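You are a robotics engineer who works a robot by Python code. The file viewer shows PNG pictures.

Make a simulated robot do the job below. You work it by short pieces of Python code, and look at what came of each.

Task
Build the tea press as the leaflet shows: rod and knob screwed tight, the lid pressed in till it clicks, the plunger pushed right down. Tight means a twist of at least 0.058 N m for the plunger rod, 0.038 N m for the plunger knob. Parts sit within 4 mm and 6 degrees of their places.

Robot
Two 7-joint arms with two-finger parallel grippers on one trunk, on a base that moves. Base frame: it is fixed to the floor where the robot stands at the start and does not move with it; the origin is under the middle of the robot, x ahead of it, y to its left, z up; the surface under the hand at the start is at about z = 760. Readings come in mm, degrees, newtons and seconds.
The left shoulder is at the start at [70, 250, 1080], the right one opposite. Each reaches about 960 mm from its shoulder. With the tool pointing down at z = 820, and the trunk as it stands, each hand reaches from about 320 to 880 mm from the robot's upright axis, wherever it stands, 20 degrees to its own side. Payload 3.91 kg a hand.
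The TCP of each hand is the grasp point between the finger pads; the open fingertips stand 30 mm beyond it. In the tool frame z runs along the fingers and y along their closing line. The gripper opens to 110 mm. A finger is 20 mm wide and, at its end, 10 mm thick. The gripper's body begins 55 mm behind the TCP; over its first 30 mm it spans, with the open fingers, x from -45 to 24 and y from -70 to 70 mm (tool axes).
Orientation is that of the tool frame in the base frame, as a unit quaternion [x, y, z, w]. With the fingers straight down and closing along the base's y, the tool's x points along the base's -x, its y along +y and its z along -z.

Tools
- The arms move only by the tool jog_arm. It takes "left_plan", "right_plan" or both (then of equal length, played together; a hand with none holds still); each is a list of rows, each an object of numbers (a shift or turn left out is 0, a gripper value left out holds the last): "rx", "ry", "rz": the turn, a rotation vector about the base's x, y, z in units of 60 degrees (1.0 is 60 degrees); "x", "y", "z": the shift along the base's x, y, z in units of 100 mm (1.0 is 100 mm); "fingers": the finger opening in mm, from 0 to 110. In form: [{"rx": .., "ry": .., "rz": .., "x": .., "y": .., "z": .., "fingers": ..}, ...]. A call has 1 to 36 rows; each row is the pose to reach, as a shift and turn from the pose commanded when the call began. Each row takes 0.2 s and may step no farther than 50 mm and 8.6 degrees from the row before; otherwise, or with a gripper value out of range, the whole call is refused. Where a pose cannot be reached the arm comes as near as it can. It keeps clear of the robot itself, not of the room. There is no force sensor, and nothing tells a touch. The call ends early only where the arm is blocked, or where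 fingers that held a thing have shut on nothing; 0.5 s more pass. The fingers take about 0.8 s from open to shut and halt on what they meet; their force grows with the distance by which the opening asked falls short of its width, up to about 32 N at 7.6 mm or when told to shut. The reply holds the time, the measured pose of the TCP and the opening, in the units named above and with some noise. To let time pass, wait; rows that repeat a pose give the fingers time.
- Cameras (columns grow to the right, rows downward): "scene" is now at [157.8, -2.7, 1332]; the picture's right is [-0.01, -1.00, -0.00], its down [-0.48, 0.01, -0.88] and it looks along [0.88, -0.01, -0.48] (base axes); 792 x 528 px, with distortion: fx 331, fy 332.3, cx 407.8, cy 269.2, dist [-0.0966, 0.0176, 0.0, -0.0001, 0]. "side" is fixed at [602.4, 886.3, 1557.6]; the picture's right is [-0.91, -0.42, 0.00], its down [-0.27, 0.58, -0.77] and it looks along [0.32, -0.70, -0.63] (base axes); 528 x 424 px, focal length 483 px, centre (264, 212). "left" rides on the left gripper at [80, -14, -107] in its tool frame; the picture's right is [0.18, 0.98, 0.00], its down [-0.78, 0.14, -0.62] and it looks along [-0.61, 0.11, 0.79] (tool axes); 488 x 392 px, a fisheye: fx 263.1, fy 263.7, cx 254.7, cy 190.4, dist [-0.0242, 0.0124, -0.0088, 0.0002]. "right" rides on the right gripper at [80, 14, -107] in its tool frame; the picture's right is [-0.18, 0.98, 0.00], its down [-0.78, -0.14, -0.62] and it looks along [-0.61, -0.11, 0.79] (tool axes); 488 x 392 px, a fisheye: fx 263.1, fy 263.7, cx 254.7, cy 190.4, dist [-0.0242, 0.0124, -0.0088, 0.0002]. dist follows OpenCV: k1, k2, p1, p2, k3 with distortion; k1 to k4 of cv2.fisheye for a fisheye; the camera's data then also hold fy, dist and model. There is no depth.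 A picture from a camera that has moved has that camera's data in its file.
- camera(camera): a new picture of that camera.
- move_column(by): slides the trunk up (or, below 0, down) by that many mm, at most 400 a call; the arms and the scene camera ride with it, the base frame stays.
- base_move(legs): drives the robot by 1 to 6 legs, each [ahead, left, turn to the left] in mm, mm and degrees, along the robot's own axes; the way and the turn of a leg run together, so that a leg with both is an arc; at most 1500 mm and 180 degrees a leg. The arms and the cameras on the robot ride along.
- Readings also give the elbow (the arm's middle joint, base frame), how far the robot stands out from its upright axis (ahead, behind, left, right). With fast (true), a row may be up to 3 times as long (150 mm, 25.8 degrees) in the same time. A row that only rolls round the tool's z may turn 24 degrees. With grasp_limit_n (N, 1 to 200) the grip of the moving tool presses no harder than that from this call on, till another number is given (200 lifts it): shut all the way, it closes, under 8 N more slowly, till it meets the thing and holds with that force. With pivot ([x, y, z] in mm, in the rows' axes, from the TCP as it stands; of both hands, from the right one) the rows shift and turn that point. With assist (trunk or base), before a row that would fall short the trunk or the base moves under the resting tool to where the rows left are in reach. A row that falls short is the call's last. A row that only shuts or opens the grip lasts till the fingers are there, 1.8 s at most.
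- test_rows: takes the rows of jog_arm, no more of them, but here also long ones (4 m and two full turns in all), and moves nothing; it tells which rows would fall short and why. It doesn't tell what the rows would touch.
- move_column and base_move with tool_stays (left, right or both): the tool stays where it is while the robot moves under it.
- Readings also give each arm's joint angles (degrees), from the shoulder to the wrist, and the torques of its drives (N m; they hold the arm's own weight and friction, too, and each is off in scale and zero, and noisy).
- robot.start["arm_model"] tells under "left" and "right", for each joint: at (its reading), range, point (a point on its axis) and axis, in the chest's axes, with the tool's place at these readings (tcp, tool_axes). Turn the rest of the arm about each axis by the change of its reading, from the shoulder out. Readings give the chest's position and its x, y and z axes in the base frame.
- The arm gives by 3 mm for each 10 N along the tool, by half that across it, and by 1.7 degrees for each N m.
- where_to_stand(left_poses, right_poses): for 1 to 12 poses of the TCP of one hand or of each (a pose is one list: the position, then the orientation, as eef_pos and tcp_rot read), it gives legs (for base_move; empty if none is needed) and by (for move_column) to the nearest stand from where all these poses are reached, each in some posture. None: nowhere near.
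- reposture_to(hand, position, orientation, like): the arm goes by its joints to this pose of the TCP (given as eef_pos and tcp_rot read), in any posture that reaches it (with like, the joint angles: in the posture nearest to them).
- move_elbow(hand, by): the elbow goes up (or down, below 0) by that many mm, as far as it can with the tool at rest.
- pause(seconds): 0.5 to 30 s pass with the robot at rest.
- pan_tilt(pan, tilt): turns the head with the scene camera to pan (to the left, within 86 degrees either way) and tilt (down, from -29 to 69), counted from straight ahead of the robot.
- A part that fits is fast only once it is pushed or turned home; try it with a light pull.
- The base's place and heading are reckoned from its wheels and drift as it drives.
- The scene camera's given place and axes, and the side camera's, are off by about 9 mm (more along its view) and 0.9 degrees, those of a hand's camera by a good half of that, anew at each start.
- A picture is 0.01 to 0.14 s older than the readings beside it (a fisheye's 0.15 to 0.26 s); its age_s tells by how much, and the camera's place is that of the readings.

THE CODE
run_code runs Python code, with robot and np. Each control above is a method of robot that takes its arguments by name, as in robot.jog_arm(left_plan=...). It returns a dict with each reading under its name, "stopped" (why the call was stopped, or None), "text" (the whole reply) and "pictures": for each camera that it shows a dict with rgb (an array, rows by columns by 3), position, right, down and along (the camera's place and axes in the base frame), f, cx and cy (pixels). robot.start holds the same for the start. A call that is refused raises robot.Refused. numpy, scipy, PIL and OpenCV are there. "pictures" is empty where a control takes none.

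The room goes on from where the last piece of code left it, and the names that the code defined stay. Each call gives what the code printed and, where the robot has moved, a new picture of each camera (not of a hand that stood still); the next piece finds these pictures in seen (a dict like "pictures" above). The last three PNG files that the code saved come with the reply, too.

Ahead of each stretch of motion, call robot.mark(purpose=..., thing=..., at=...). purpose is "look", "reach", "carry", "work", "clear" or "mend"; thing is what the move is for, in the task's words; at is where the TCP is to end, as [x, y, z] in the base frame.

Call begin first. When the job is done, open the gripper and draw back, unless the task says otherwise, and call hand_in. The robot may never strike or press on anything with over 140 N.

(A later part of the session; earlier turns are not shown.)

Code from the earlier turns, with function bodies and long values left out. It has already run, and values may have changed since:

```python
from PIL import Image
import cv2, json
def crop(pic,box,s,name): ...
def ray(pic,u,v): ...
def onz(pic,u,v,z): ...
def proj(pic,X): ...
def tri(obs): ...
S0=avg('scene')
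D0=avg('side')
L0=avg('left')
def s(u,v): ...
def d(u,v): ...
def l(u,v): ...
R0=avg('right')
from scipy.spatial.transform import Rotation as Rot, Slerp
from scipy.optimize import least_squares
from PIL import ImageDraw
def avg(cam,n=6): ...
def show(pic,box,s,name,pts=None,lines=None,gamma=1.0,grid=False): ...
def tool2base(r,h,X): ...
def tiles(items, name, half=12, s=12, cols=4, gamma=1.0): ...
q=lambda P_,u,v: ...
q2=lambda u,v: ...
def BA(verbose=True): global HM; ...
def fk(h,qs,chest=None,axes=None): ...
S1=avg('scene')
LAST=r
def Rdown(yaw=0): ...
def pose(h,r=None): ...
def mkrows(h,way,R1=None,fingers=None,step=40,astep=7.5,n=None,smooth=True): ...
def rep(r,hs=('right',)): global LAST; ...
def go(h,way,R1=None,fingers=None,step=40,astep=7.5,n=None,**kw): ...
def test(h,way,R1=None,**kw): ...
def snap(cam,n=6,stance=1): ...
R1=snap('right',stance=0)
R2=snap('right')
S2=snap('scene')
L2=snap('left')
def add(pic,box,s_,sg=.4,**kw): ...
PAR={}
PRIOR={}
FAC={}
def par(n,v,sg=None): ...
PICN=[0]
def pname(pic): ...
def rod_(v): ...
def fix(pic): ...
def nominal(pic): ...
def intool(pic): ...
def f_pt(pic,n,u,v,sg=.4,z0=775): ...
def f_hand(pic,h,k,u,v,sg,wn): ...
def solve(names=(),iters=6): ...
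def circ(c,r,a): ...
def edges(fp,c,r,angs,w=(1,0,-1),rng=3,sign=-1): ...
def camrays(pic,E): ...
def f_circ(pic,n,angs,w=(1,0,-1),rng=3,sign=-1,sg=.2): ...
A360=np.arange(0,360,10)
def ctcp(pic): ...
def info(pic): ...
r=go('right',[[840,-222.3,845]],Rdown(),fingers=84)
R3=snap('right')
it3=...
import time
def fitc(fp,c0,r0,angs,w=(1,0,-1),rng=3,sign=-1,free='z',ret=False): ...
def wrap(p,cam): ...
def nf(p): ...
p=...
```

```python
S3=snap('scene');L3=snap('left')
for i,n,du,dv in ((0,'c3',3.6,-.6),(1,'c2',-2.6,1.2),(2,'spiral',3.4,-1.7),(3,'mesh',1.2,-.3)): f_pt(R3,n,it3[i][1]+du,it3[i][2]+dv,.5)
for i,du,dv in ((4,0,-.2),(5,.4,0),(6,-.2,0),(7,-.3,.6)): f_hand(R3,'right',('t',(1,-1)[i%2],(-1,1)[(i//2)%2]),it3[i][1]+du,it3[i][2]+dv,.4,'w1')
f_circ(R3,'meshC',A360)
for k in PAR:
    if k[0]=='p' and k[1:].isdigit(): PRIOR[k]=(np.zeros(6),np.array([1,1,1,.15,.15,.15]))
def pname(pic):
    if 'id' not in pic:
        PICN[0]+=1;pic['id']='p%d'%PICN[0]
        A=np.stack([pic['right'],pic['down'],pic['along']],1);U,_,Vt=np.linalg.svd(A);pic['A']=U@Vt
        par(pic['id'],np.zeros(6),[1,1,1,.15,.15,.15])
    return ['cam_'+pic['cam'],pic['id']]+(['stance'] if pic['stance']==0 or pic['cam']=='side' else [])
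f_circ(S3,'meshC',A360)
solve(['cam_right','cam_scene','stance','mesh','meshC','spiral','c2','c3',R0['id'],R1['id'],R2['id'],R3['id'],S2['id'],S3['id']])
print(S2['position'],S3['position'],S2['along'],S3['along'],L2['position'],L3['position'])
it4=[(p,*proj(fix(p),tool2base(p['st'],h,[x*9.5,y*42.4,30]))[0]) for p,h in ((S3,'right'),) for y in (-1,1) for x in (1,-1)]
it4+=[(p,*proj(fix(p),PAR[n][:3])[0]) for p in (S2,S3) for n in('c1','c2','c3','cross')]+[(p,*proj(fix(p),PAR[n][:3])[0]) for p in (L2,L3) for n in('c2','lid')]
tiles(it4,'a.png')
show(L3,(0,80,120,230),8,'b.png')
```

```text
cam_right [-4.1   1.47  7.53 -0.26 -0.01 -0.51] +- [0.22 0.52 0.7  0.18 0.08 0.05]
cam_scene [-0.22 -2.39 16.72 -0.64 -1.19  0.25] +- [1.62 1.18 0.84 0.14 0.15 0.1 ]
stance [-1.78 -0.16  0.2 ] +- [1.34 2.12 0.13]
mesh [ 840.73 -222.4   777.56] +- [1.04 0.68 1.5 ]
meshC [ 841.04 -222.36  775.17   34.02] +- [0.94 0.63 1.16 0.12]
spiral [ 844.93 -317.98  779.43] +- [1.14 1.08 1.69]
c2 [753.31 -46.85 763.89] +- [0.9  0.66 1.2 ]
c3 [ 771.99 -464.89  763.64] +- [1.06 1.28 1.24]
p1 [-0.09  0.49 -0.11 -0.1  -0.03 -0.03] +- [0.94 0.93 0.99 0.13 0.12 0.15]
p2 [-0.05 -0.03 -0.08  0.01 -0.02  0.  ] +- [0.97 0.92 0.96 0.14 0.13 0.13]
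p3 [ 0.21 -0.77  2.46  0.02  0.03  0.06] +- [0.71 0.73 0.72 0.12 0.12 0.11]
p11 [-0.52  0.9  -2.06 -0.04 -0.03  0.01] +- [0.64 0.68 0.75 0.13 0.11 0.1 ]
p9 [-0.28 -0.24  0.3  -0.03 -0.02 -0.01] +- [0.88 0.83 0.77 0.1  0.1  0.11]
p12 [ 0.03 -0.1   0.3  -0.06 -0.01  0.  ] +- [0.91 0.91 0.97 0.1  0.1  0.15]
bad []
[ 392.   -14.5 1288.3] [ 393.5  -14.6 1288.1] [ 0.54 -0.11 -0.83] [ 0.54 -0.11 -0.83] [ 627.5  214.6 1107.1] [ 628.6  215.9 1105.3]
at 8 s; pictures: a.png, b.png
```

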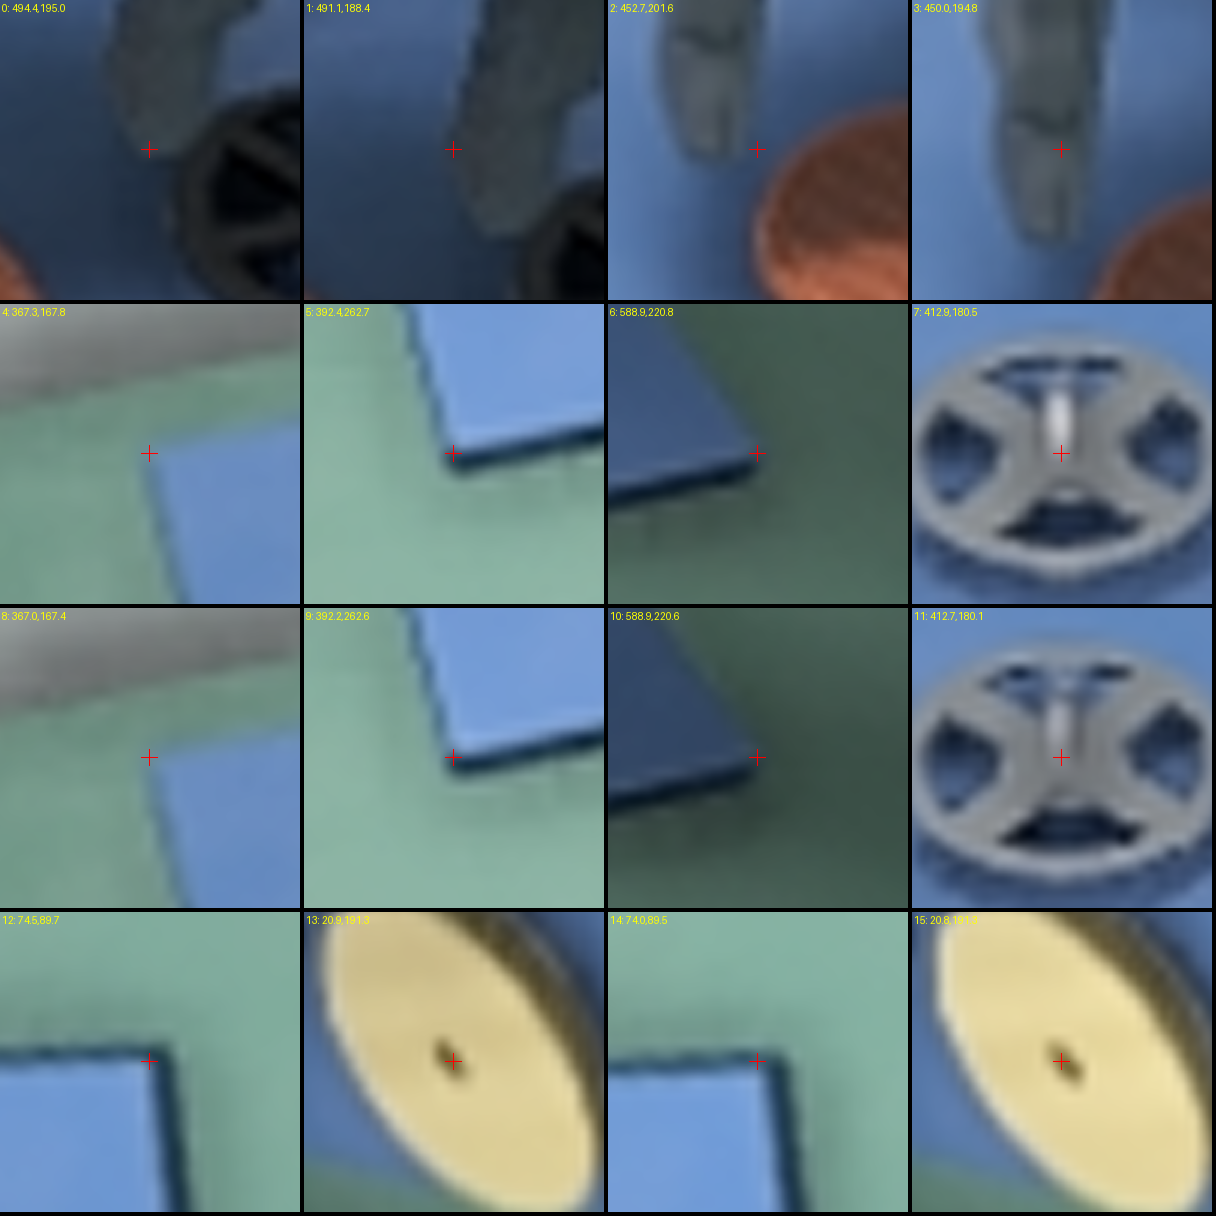

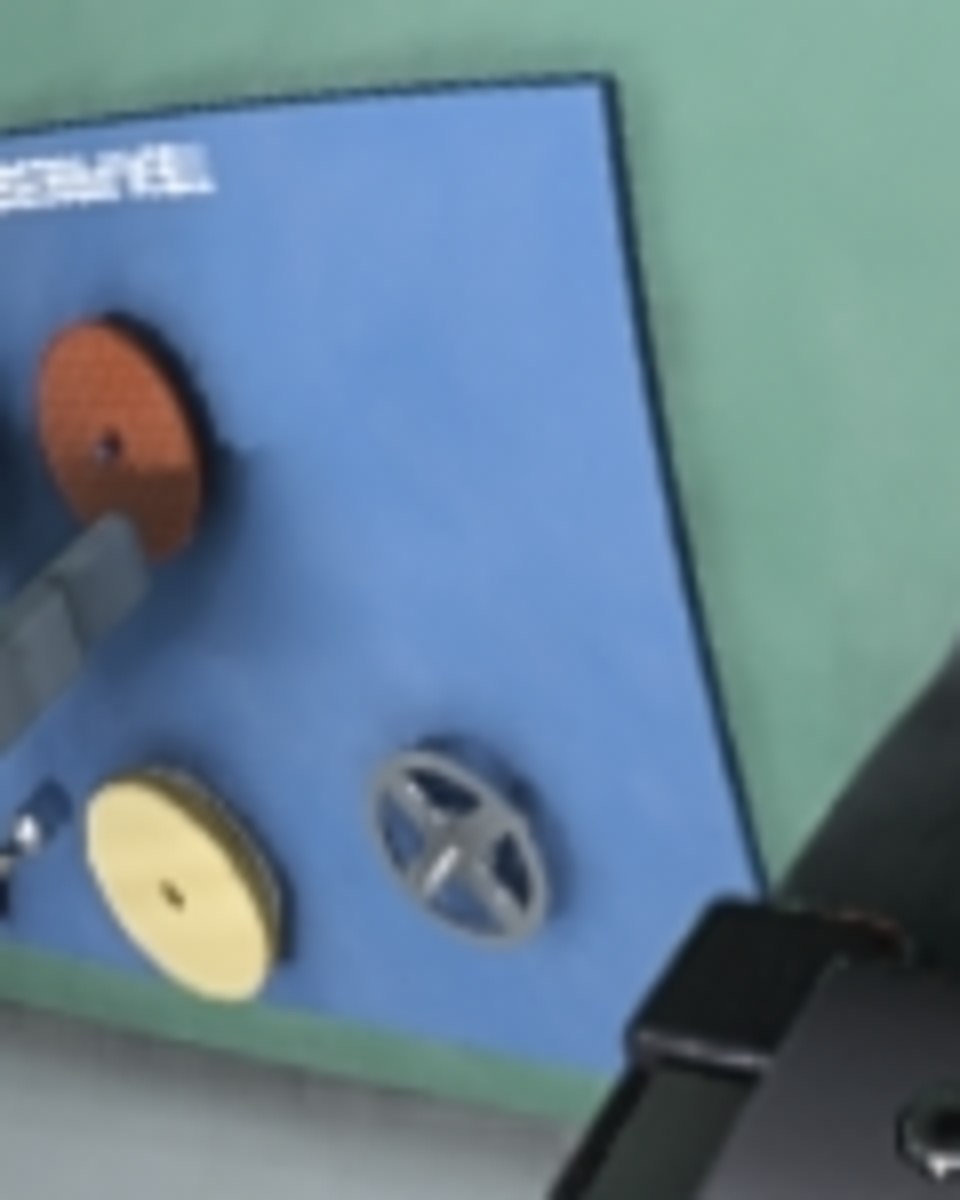

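```python
def rel(h,ways,rv=(0,0,0),fingers=None,step=40,astep=7.5,n=None,hold=0,**kw):
    p,R=pose(h);rows=mkrows(h,[p+np.array(w,float) for w in ways],Rot.from_rotvec(np.radians(rv))*R,fingers,step,astep,n)
    return rep(robot.jog_arm(**{h+'_plan':rows+[rows[-1]]*hold},**kw),(h,))
def ntcp(pic):
    a,b=nf(pic),intool(pic);R=a['Af']@b['Af'].T;return a['position']-R@b['position'],Rot.from_matrix(R)
def info(pic):
    p,R=ntcp(pic);print('ntcp',p,(R*Rdown().inv()).as_euler('zyx',degrees=True),'minus reading',p-pose(pic['cam'],pic['st'])[0])
r=rel('right',[[-1.4,0,-46]],step=16,hold=1)
R4=snap('right');info(R4)
c=fitc(nf(R4),[841.7,-221.9,773],34,np.r_[-60:61:6,120:241:6],rng=6);print(c,c[:3]-ntcp(R4)[0])
show(R4,(90,60,390,250),5,'a.png',None,[proj(nf(R4),circ(c,34,np.arange(0,361,5)))])
L4=snap('left');show(L4,(0,80,120,230),8,'b.png')
```

```text
t 8.9 stopped None out [632.0, 290.0, 639.0, 596.0] chest [266.7, 1.6, 1079.8]
right [ 840.7 -222.   799.1] yaw,ry,rx [ 0.23  0.11 -0.11] w 84.0 q [81.6, 45.8, -92.3, 102.7, -97.7, 83.3, -122.6] elb [624.2, -519.9, 1038.9] tq [21.18, 0.33, 9.47, 0.88, -0.03, -0.11, 0.11]
ntcp [ 840.96 -220.05  798.02] [ 0.26  0.09 -0.09] minus reading [ 0.26  1.95 -1.08]
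[ 841.6  -222.01  772.66   34.      0.08] [  0.64  -1.96 -25.36]
at 9 s; pictures: scene, right, side, a.png, b.png
```

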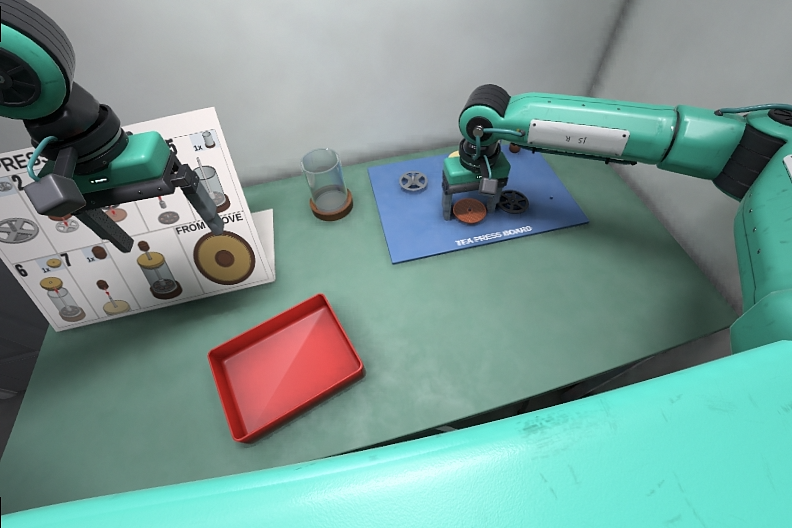

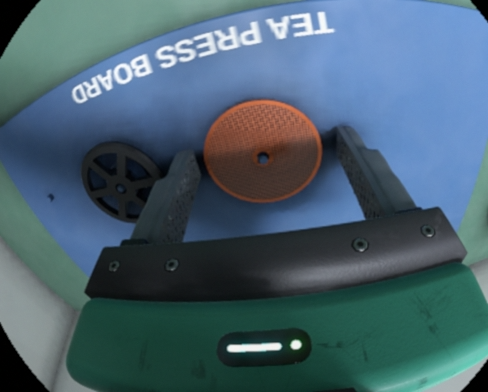

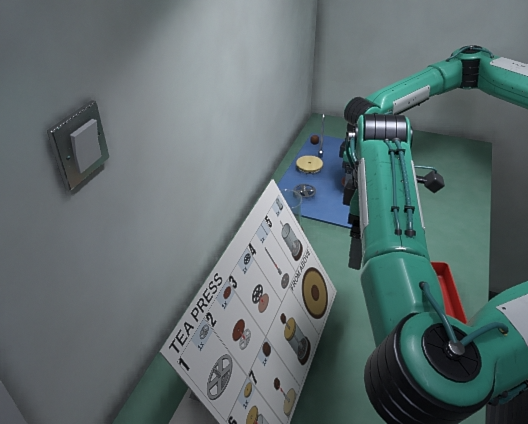

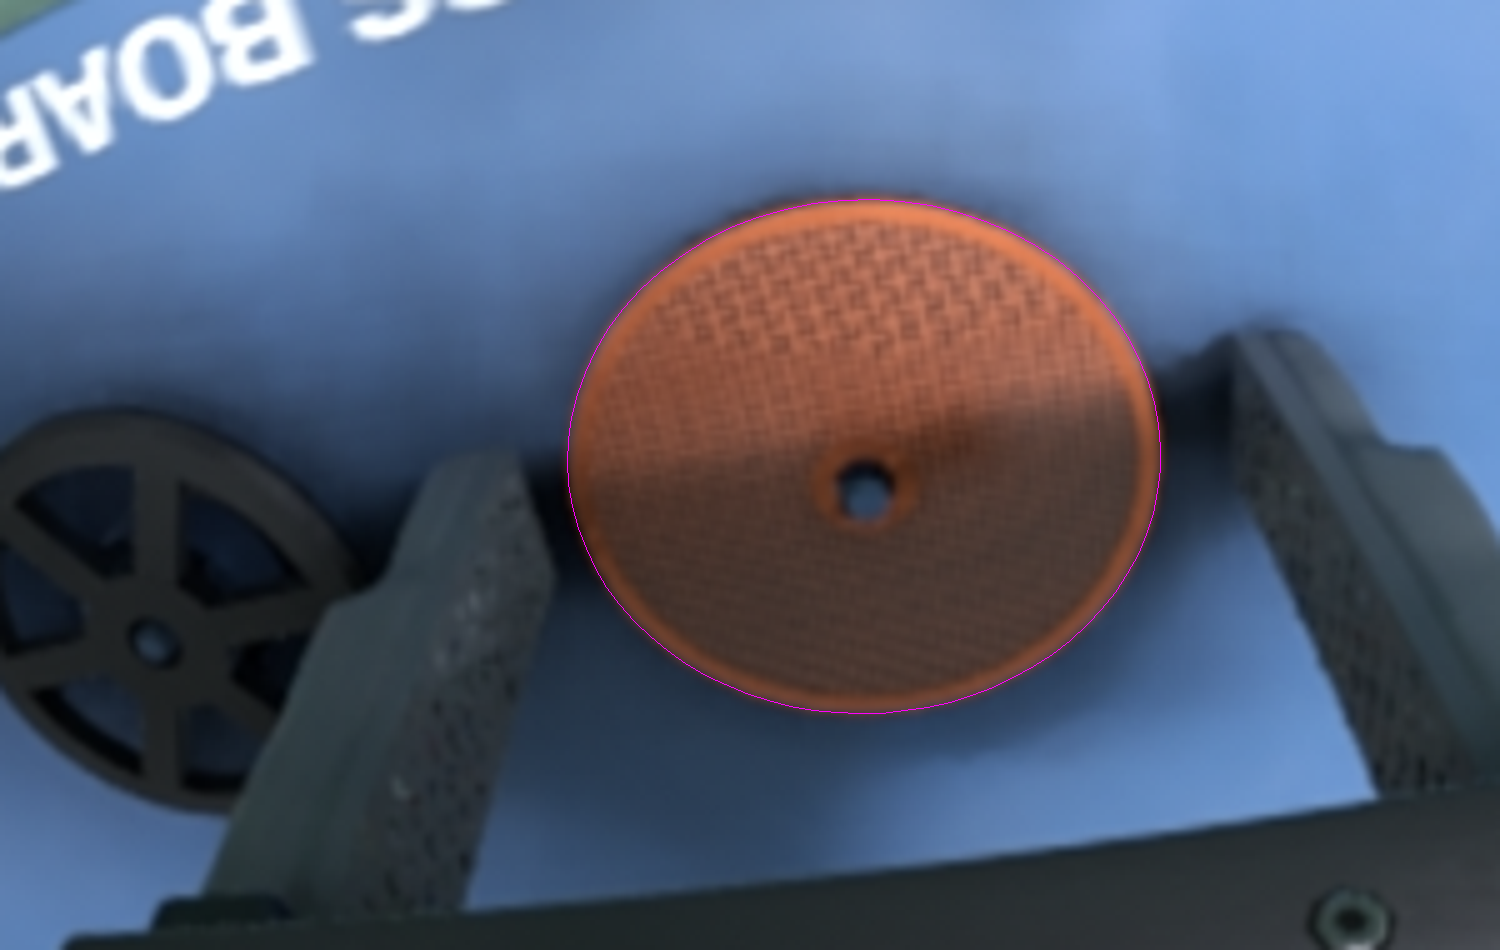

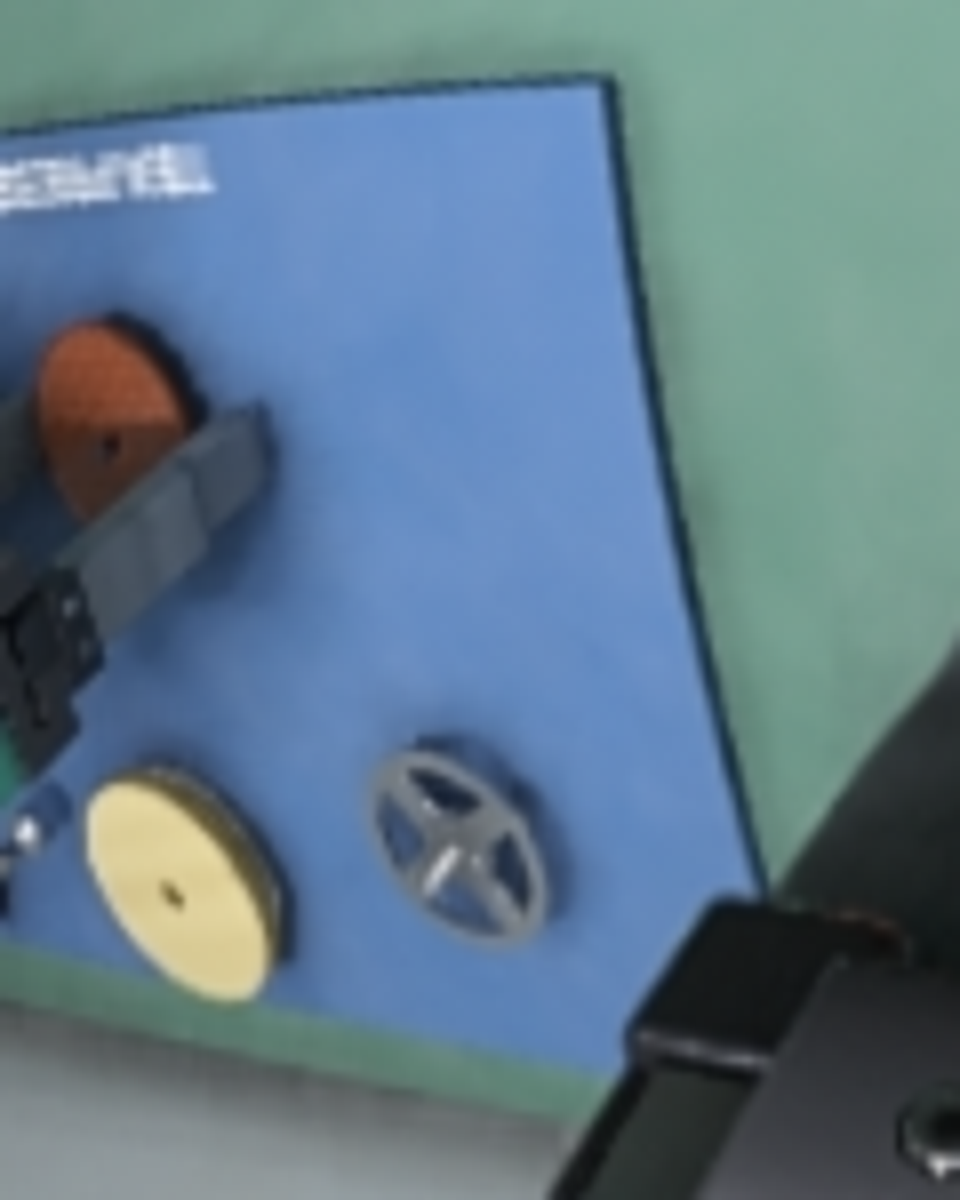

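```python
PRIOR[R2['id']]=(np.zeros(6),np.array([4,4,4,.3,.3,.3]))
for p in (S2,L2): PRIOR[p['id']]=(np.zeros(6),np.array([3,3,3,.3,.3,.3]))
f_circ(R4,'meshC',np.r_[-60:61:6,120:241:6],rng=5)
for p in (R3,R4): PRIOR[p['id']]=(np.zeros(6),np.array([.3,.3,.3,.05,.05,.05]))
def jog(h,rows,**kw):
    pl=[]
    for w in rows:
        row=dict(x=float(w[0])/100,y=float(w[1])/100,z=float(w[2])/100)
        if len(w)>3 and w[3] is not None: row['fingers']=float(w[3])
        if len(w)>4: row['rz']=float(w[4])/60
        pl.append(row)
    return rep(robot.jog_arm(**{h+'_plan':pl},**kw),(h,))
r=jog('right',[(.6,-1.8,0,76),(.6,-1.8,0,76),(.6,-1.8,0,0)],grasp_limit_n=16)
R5=snap('right');info(R5)
c=fitc(nf(R5),[841.7,-221.9,773],34,np.r_[-60:61:6,120:241:6],rng=6);print(c,c[:3]-ntcp(R5)[0])
show(R5,(90,60,390,250),5,'a.png',None,[proj(nf(R5),circ(c,34,np.arange(0,361,5)))])
```

```text
t 10.1 stopped None out [633.0, 290.0, 639.0, 597.0] chest [266.8, 1.7, 1079.8]
right [ 841.8 -224.1  797.8] yaw,ry,rx [ 0.23  0.23 -0.12] w 66.4 q [81.7, 45.9, -92.2, 102.4, -97.5, 83.4, -123.0] elb [621.3, -522.0, 1036.6] tq [21.68, 0.76, 9.65, 0.65, -0.04, 0.15, 0.08]
ntcp [ 841.53 -222.56  798.7 ] [ 0.25  0.26 -0.19] minus reading [-0.27  1.54  0.9 ]
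[ 841.12 -223.1   776.78   34.      0.11] [ -0.41  -0.54 -21.92]
at 10 s; pictures: scene, right, side, a.png
```

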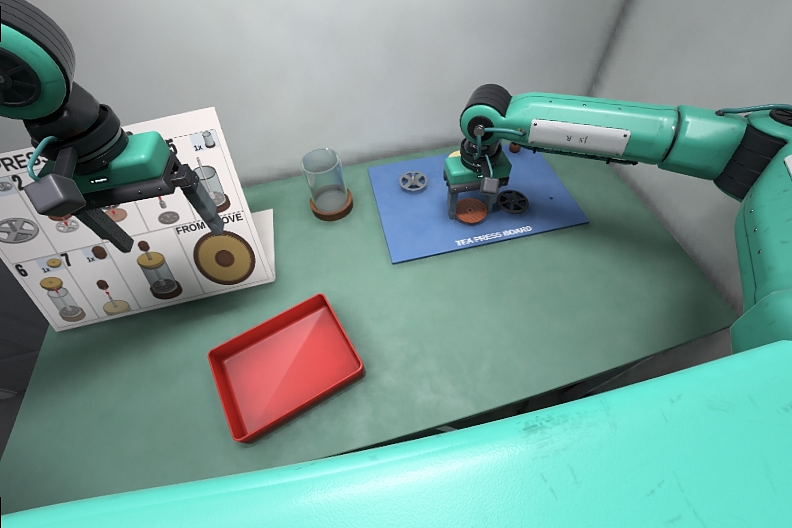

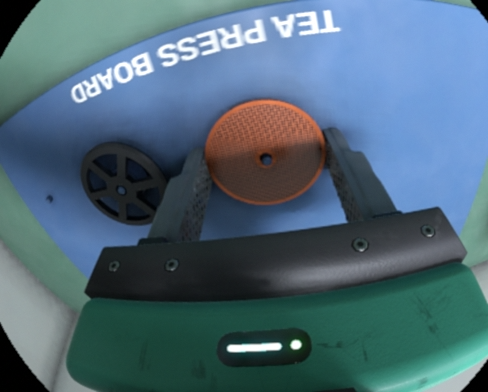

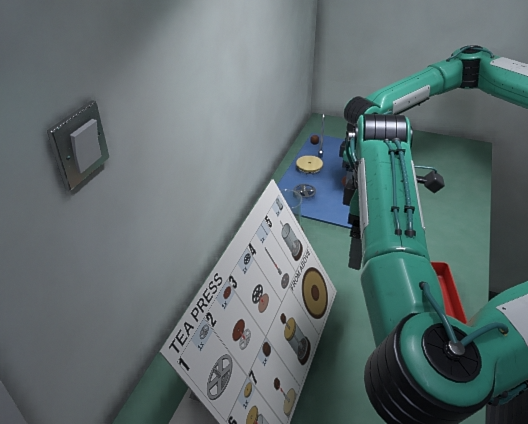

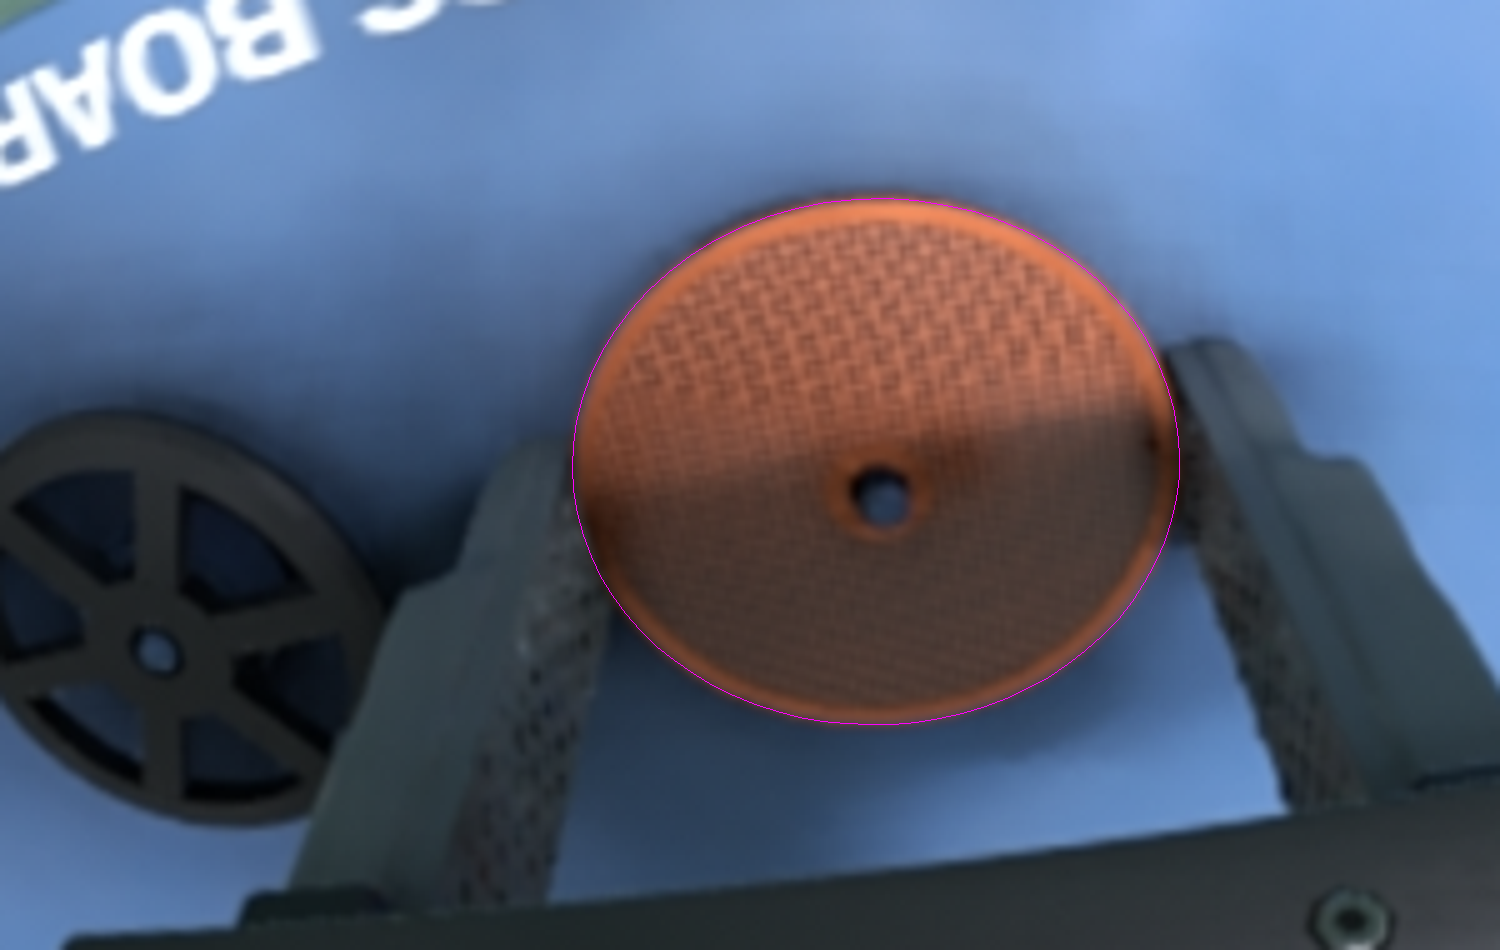

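```python
for p in (R3,R4): PRIOR[p['id']]=(np.r_[p['A'].T@[0,0,4.],0,0,0],np.array([.7,2,2.5,.1,.1,.1]))
PRIOR[R2['id']]=(np.zeros(6),np.array([1,1.5,1.5,.15,.15,.15]))
TIGHT=np.array([.2,.2,.2,.04,.04,.04])
def tight(p): pname(p);PRIOR[p['id']]=(np.zeros(6),TIGHT);return p
S5=tight(snap('scene',10));L5=tight(snap('left',10));tight(R5)
for p in (S0,S1,D0,L0,R0,S3,L3): tight(p)
f_circ(R5,'meshC',np.r_[-60:61:6,120:241:6],rng=5)
f_pt(R5,'spiral',90+157/5-.5,60+651/5-.5)
solve(['meshC','cross'],3)
par('crossC',list(PAR['cross']-[0,0,1])+[30],[50]*4)
for k in range(2):
    for p in (S5,L5,S0,S1,D0): f_circ(p,'crossC',A360 if p is not D0 else np.arange(90,330,10),w=(1,0,-.6),rng=2)
    f_circ(R2,'crossC',np.r_[-150:11:6],w=(1,0,-.6),rng=2)
    for p in (S0,S1,D0,L0,L5,R2): f_circ(p,'lidC',np.degrees(np.arctan2(*(PAR['lid']-p['position'])[1::-1]))+np.r_[-95:96:8],w=(1,0,-.6),rng=2)
    solve(['cam_right','meshC','crossC','cross','lidC','lid','spiral','c2','c3'],3)
def multi(items,name,W=440,cols=3,gamma=1.):
    rows=(len(items)+cols-1)//cols;out=Image.new('RGB',(cols*(W+4),rows*(W+4)))
    for i,(fp,X,mm,curves) in enumerate(items):
        u,v=proj(fp,X)[0];s=W/(2*mm*fp['f']/np.linalg.norm(np.array(X)-fp['position']))
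        a=fp['rgb'] if gamma==1 else (255*(fp['rgb']/255.)**gamma).astype(np.uint8)
        M=np.array([[1/s,0,u-(W-1)/2/s],[0,1/s,v-(W-1)/2/s]])
        im=Image.fromarray(cv2.warpAffine(a,M,(W,W),flags=cv2.INTER_CUBIC|cv2.WARP_INVERSE_MAP));dr=ImageDraw.Draw(im)
        for C in curves: dr.line([tuple((q_-[u,v])*s+(W-1)/2) for q_ in proj(fp,C)],fill=(255,0,255))
        dr.text((2,2),'%s %.1f,%.1f x%.2f'%(fp['cam'],u,v,s),fill=(255,255,0))
        out.paste(im,((i%cols)*(W+4),(i//cols)*(W+4)))
    out.save(name)
AF=np.arange(0,361,5)
c=PAR['crossC'];up=np.array([0,0,1.])
multi([(fix(p),c[:3],42,[circ(c,c[3],AF),circ(c[:3]+17*up,3,AF)]) for p in (S5,L5,S0,S1,D0,R2)],'a.png')
```

```text
meshC [ 841.28 -222.77  776.43   34.03] +- [0.46 0.22 0.78 0.1 ]
cross [ 952.07 -128.01  776.06] +- [1.76 0.95 1.77]
bad []
cam_right [-4.22  1.81  7.68 -0.12  0.03 -0.52] +- [0.18 0.36 0.65 0.12 0.07 0.05]
meshC [ 841.22 -222.73  776.34   33.98] +- [0.44 0.22 0.76 0.09]
crossC [ 951.21 -127.75  777.75   31.75] +- [0.67 0.32 0.88 0.1 ]
cross [ 951.21 -127.72  776.43] +- [1.67 0.92 1.7 ]
lidC [ 985.42 -254.52  783.46   38.64] +- [0.81 0.46 1.   0.21]
lid [ 984.51 -254.49  784.24] +- [1.27 0.69 1.41]
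spiral [ 845.64 -318.18  779.72] +- [0.7  0.73 1.17]
c2 [753.4  -47.45 765.1 ] +- [0.55 0.47 0.87]
c3 [ 772.45 -464.67  764.86] +- [0.66 0.79 0.92]
bad [(('p8', 'side', 'crossC'), 3.8)]
cam_right [-4.21  1.79  7.67 -0.12  0.03 -0.52] +- [0.18 0.36 0.65 0.12 0.07 0.05]
meshC [ 841.25 -222.73  776.29   33.99] +- [0.44 0.22 0.76 0.09]
crossC [ 951.   -127.7   778.05   31.79] +- [0.67 0.32 0.87 0.1 ]
cross [ 951.49 -127.77  776.18] +- [1.66 0.92 1.69]
lidC [ 985.41 -254.5   783.54   38.64] +- [0.81 0.46 0.99 0.2 ]
lid [ 984.55 -254.49  784.23] +- [1.27 0.69 1.41]
spiral [ 845.65 -318.2   779.7 ] +- [0.7  0.73 1.17]
c2 [753.41 -47.41 765.08] +- [0.55 0.47 0.87]
c3 [ 772.45 -464.71  764.84] +- [0.66 0.79 0.92]
bad [(('p8', 'side', 'crossC'), 2.7)]
at 10 s; pictures: a.png
```

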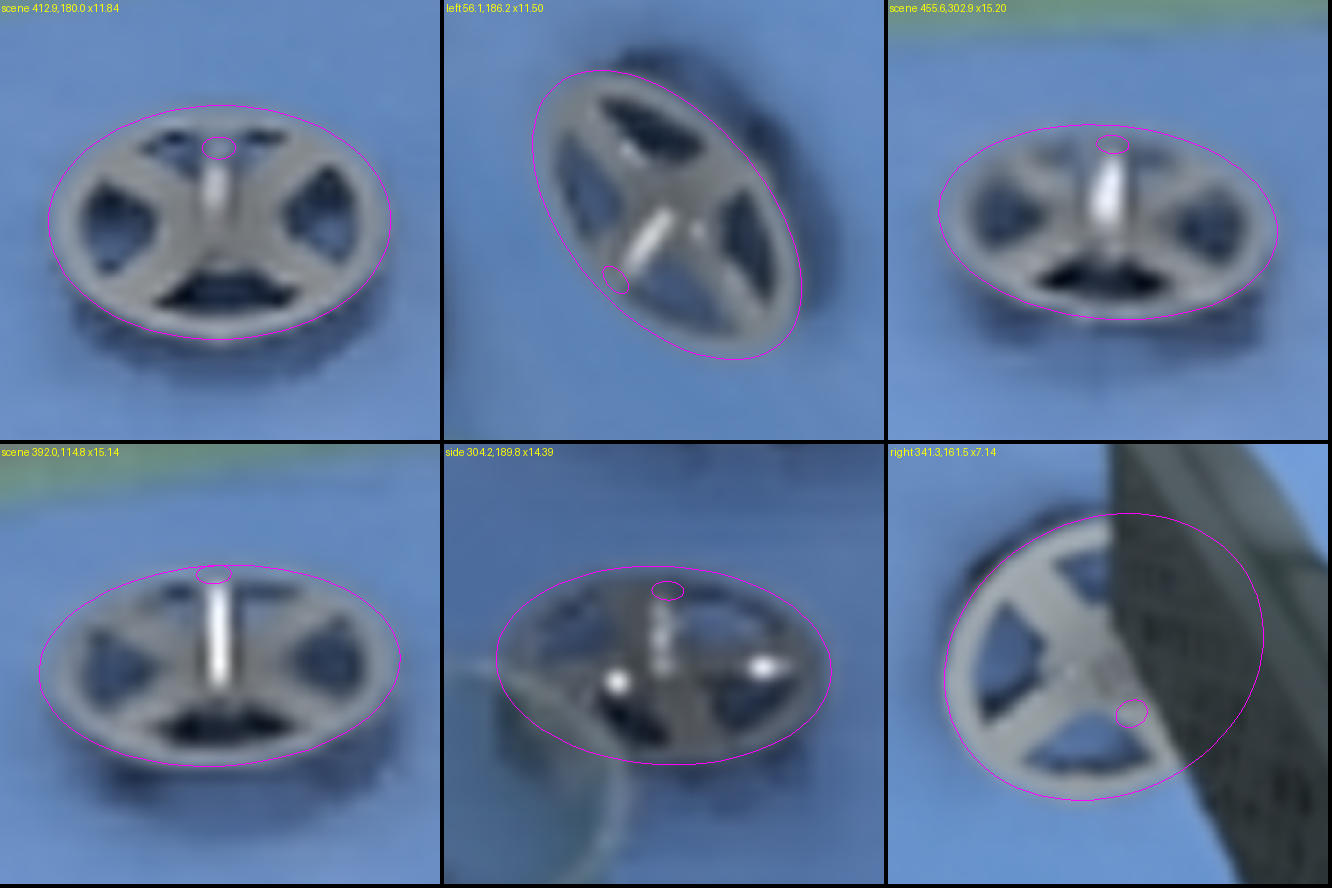

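```python
del FAC[('p8','side','crossC')]
def bez(p0,p1,p2,p3,n=30):
    t=np.linspace(0,1,n)[1:,None];p0,p1,p2,p3=[np.array(p,float) for p in (p0,p1,p2,p3)]
    return list((1-t)**3*p0+3*(1-t)**2*t*p1+3*(1-t)*t*t*p2+t**3*p3)
def settle(t=.5):
    global LAST
    LAST=robot.pause(seconds=t)
def look(cam='right',n=8):
    p=tight(snap(cam,n))
    if cam in('right','left'): info(p)
    return p
p0=ntcp(R5)[0];tg=np.array([951.5,-127.5,890])-p0
robot.mark(purpose='carry',thing='mesh disc',at=[951,-128,803])
r=rel('right',[[0,0,14]]+bez([0,0,14],[0,0,70],tg*[.5,.5,1],tg),step=25)
settle();R6=look();S6=look('scene');L6=look('left')
c=PAR['crossC']
show(R6,(170,60,370,220),7,'a.png',None,[proj(nf(R6),circ(c,c[3],AF))])
p6=ntcp(R6)[0];AH=np.r_[-60:61:6,120:241:6]
m=fitc(nf(R6),p6+[-.4,-.5,-22],34,AH);print(m,m[:3]-p6)
```

```text
t 13.1 stopped None out [745.0, 290.0, 640.0, 481.0] chest [266.4, 1.1, 1080.8]
right [ 952.1 -128.6  888.7] yaw,ry,rx [ 0.23  0.23 -0.23] w 66.2 q [88.7, 26.0, -87.7, 77.2, -91.5, 91.6, -128.9] elb [700.8, -406.0, 1075.2] tq [26.69, -0.47, 9.45, 0.6, -0.1, 0.01, 0.08]
ntcp [ 952.52 -128.09  888.6 ] [ 0.24  0.27 -0.21] minus reading [ 0.52  0.81 -0.1 ]
ntcp [711.06 233.62 999.14] [0.34 0.07 0.11] minus reading [2.26 3.52 0.74]
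[ 952.37 -128.58  866.19   34.      0.08] [ -0.15  -0.49 -22.41]
at 14 s; pictures: scene, right, side, a.png
```

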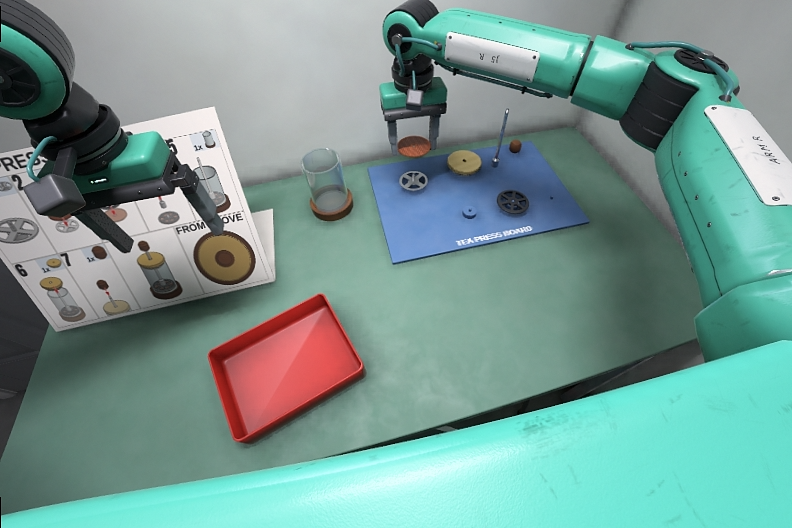

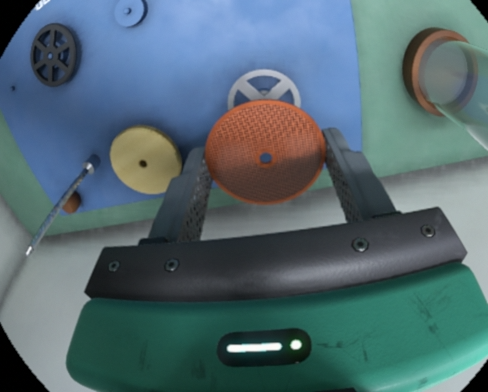

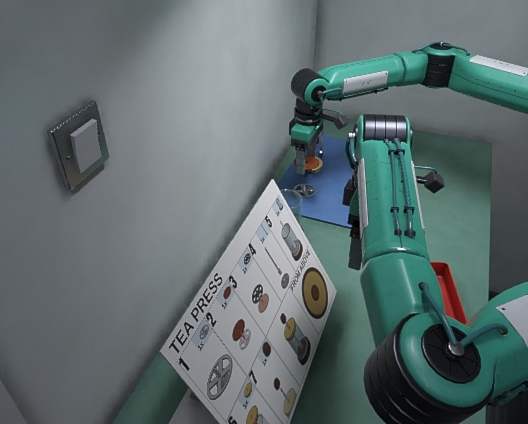

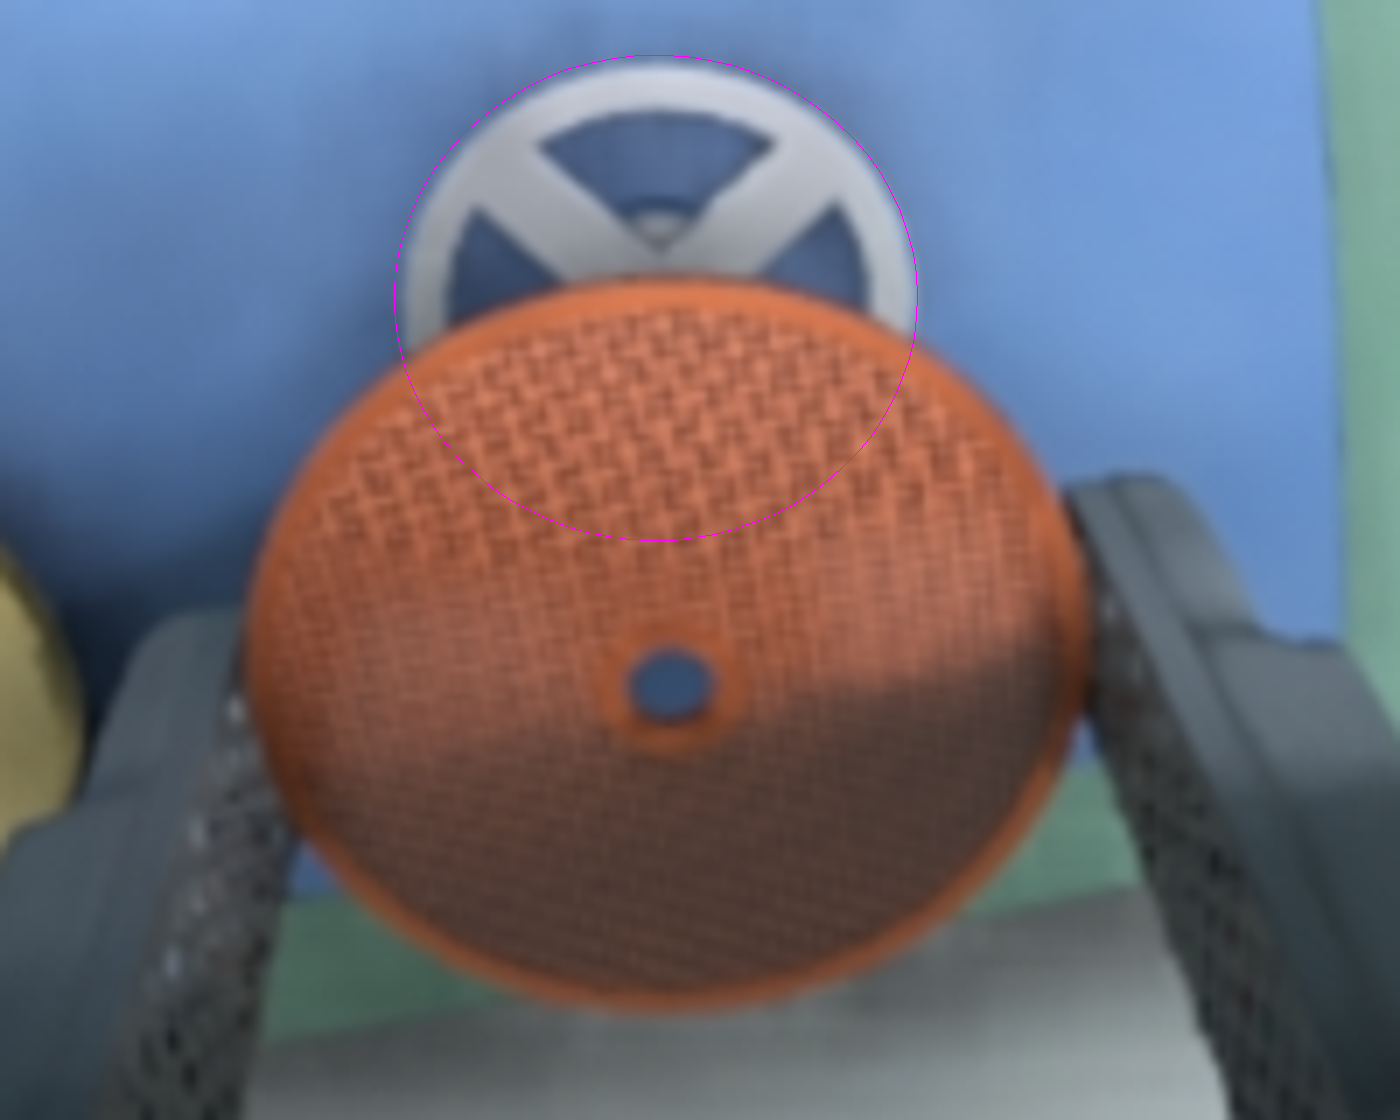

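```python
def faraz(p,c): return np.degrees(np.arctan2(*(np.array(c[:3])-p['position'])[1::-1]))
for k in list(FAC):
    if len(k)==3 and k[2] in('crossC','cross'): del FAC[k]
PAR['crossC'][3]=30.7
par('meshH',m[:4],[50]*4)
FAC['samer']=(['meshH','meshC'],lambda:np.array([PAR['meshH'][3]-PAR['meshC'][3]])/.02)
for k in range(2):
    E6=f_circ(R6,'crossC',np.r_[85:266:5],w=(1,0,0),rng=2)
    E2=f_circ(R2,'crossC',np.r_[-130:1:6],w=(1,0,0),rng=2)
    for p in (S6,L6,S1): f_circ(p,'crossC',A360,w=(1,0,0),rng=1.5,sg=.3)
    f_circ(R6,'meshH',AH);f_circ(S6,'meshH',AH,rng=2);f_circ(L6,'meshH',np.r_[150:260:6],rng=2)
    f_circ(R6,'lidC',np.r_[-160:0:6],w=(1,0,-.6),rng=3);f_circ(S6,'lidC',faraz(S6,PAR['lidC'])+np.r_[-95:96:8],w=(1,0,-.6),rng=2)
    solve(['cam_right','cam_left','cam_scene','meshC','meshH','crossC','lidC','c2',R6['id']] if k else [],3)
c=PAR['crossC']
for z in (c[2]-1,c[2],c[2]+1):
    print(fitc(nf(R6),[c[0],c[1],z],c[3],np.r_[85:266:5],w=(1,0,0),free='r'),fitc(nf(R6),[c[0],c[1],z],25,np.r_[85:106:4,150:196:4,240:266:4],w=(1,0,0),sign=1,free='r'))
multi([(fix(p),c[:3],42,[circ(c,c[3],AF),circ(c[:3]+15*up,2.5,AF)]) for p in (S6,L6,R6)]+[(fix(p),PAR['meshC'][:3],25,[circ(PAR['meshC'][:3]-up,12,AF)]) for p in (S6,L6,R6)],'a.png')
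show(R6,(0,130,130,270),8,'b.png')
```

```text
bad [(('p1', 'right', 'c3'), 2.0)]
cam_right [-4.14  2.48  7.39  0.13 -0.   -0.53] +- [0.16 0.33 0.64 0.11 0.06 0.05]
cam_left [ 1.12  4.47 -4.99 -0.09  0.24 -0.24] +- [0.19 0.32 0.7  0.09 0.05 0.04]
cam_scene [-2.01 -2.34 16.2  -0.63 -1.03  0.23] +- [0.97 0.73 0.56 0.07 0.08 0.06]
meshC [ 841.15 -222.65  776.24   34.03] +- [0.38 0.2  0.7  0.07]
meshH [ 952.56 -128.57  866.13   34.03] +- [0.42 0.21 0.68 0.07]
crossC [ 951.73 -127.58  776.93   31.4 ] +- [0.46 0.23 0.75 0.11]
lidC [ 984.93 -254.37  783.46   38.65] +- [0.56 0.36 0.83 0.17]
c2 [753.19 -47.13 765.49] +- [0.53 0.46 0.85]
p18 [-0.01  0.15  0.05  0.01 -0.    0.01] +- [0.18 0.18 0.19 0.04 0.04 0.04]
bad [(('p1', 'right', 'c3'), 2.0)]
[ 951.87 -127.5   775.93   31.44    0.08] [ 952.01 -127.61  775.93   26.15    0.09]
[ 951.54 -127.47  776.93   31.29    0.08] [ 951.66 -127.57  776.93   26.03    0.08]
[ 951.21 -127.43  777.93   31.15    0.08] [ 951.3  -127.55  777.93   25.89    0.08]
at 14 s; pictures: a.png, b.png
```

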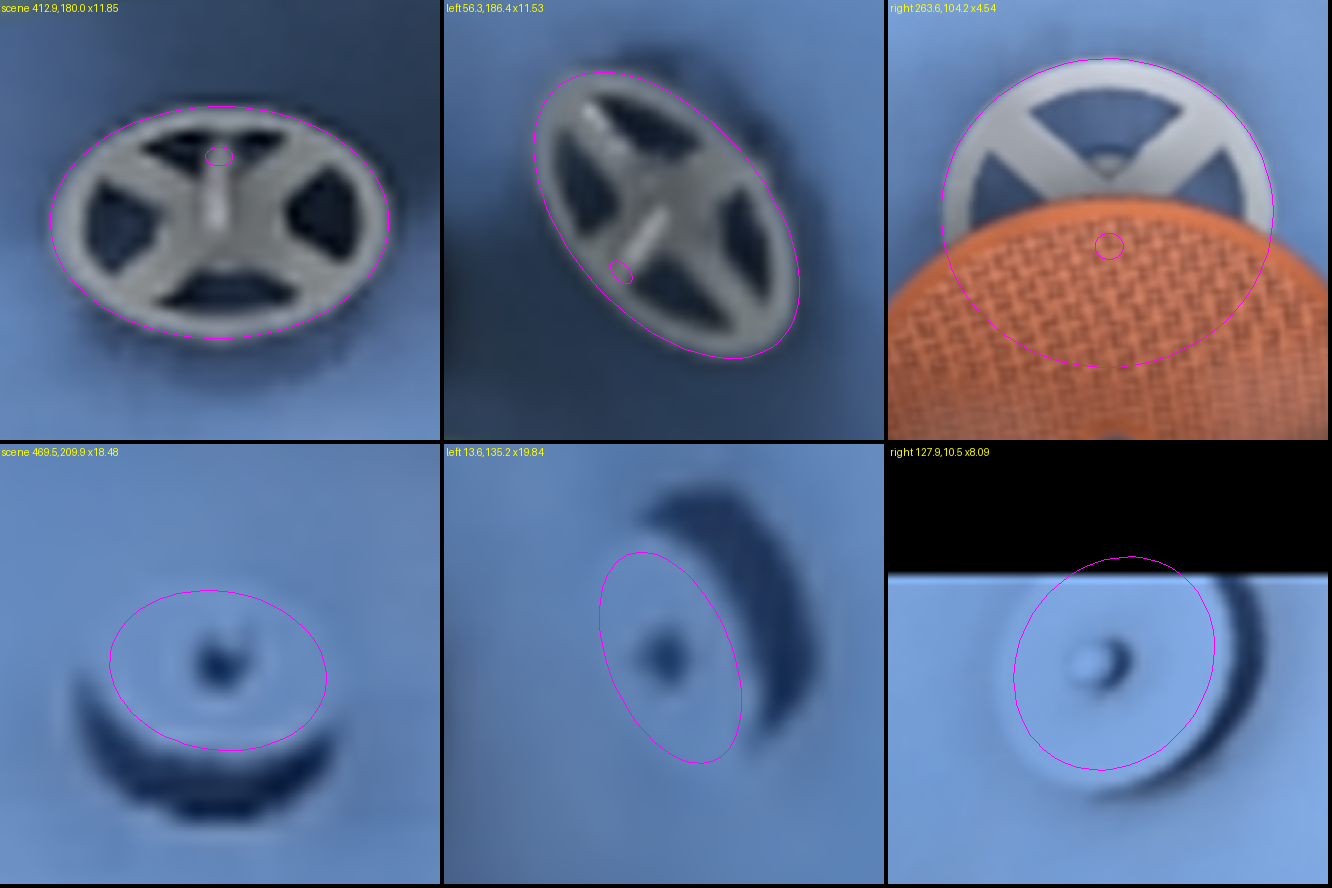

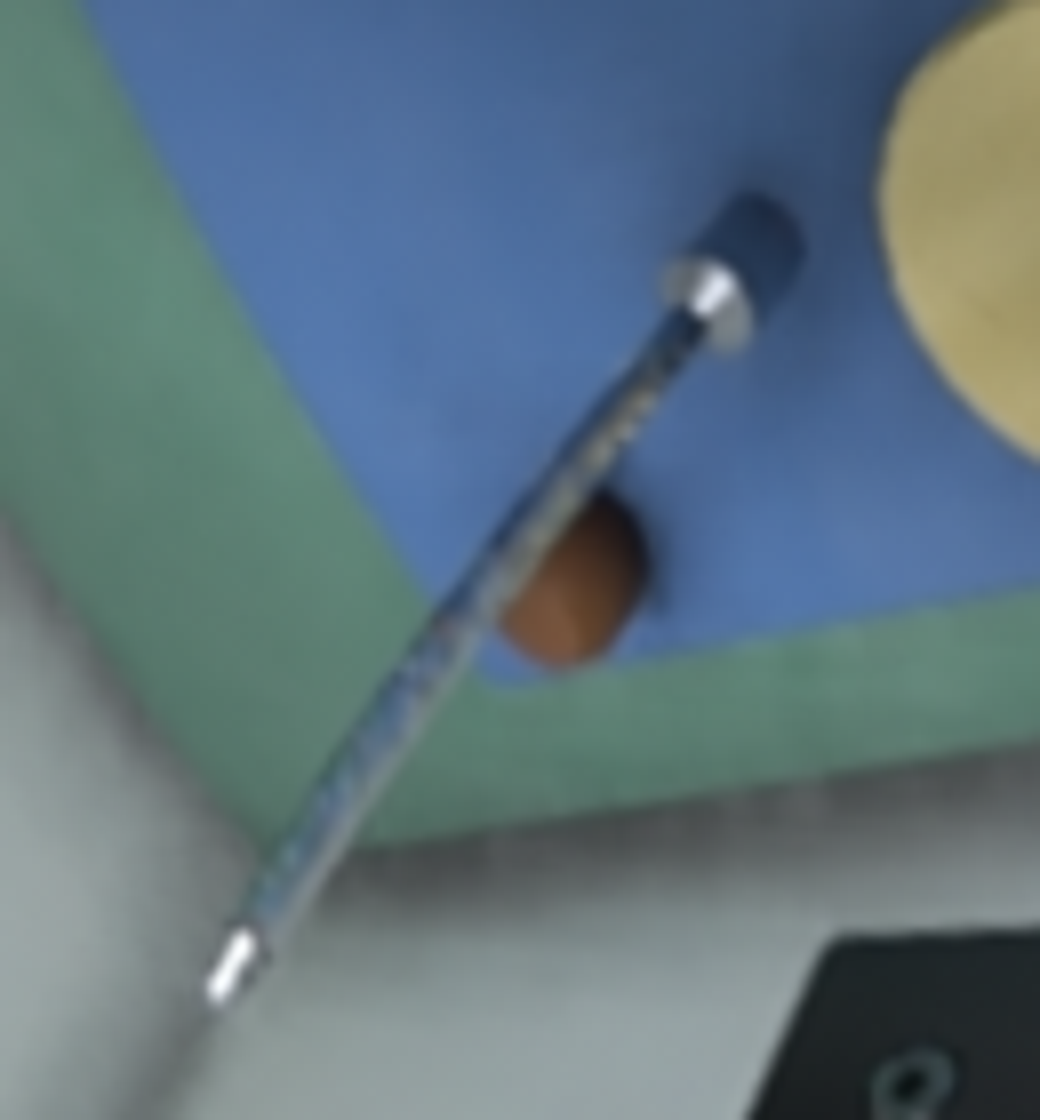

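```python
r=rel('right',[[-.85,1.0,-69]],step=20)
settle();R7=look();p7=ntcp(R7)[0]
m=fitc(nf(R7),p7+[-.4,-.5,-22],34,AH);print(m,m[:3]-p7)
c=PAR['crossC']
S7=look('scene');L7=look('left')
multi([(nf(R7),m[:3],9,[]),(nf(R7),m[:3],9,[circ(m,3.5,AF),circ(c[:3]+15*up,2.7,AF)]),(nf(S7),m[:3]-10*up,45,[circ(m,34,AF),circ(c,c[3],AF)]),(nf(L7),m[:3]-10*up,45,[circ(m,34,AF),circ(c,c[3],AF)])],'a.png',W=600,cols=2,gamma=.7)
```

```text
t 14.9 stopped None out [745.0, 290.0, 640.0, 479.0] chest [266.4, 1.1, 1080.5]
right [ 950.8 -131.3  818.5] yaw,ry,rx [ 0.23  0.46 -0.12] w 66.2 q [84.4, 25.7, -91.2, 76.2, -94.1, 85.5, -129.3] elb [700.6, -401.3, 1045.1] tq [26.28, -1.95, 9.81, 0.0, -0.04, -0.08, 0.13]
ntcp [ 951.22 -128.5   818.53] [ 0.23  0.32 -0.2 ] minus reading [ 0.32  2.5  -0.07]
[ 950.97 -129.03  796.21   34.      0.09] [ -0.26  -0.53 -22.31]
ntcp [711.07 233.51 999.25] [0.33 0.06 0.11] minus reading [2.27 3.51 0.85]
at 15 s; pictures: scene, right, side, a.png
```

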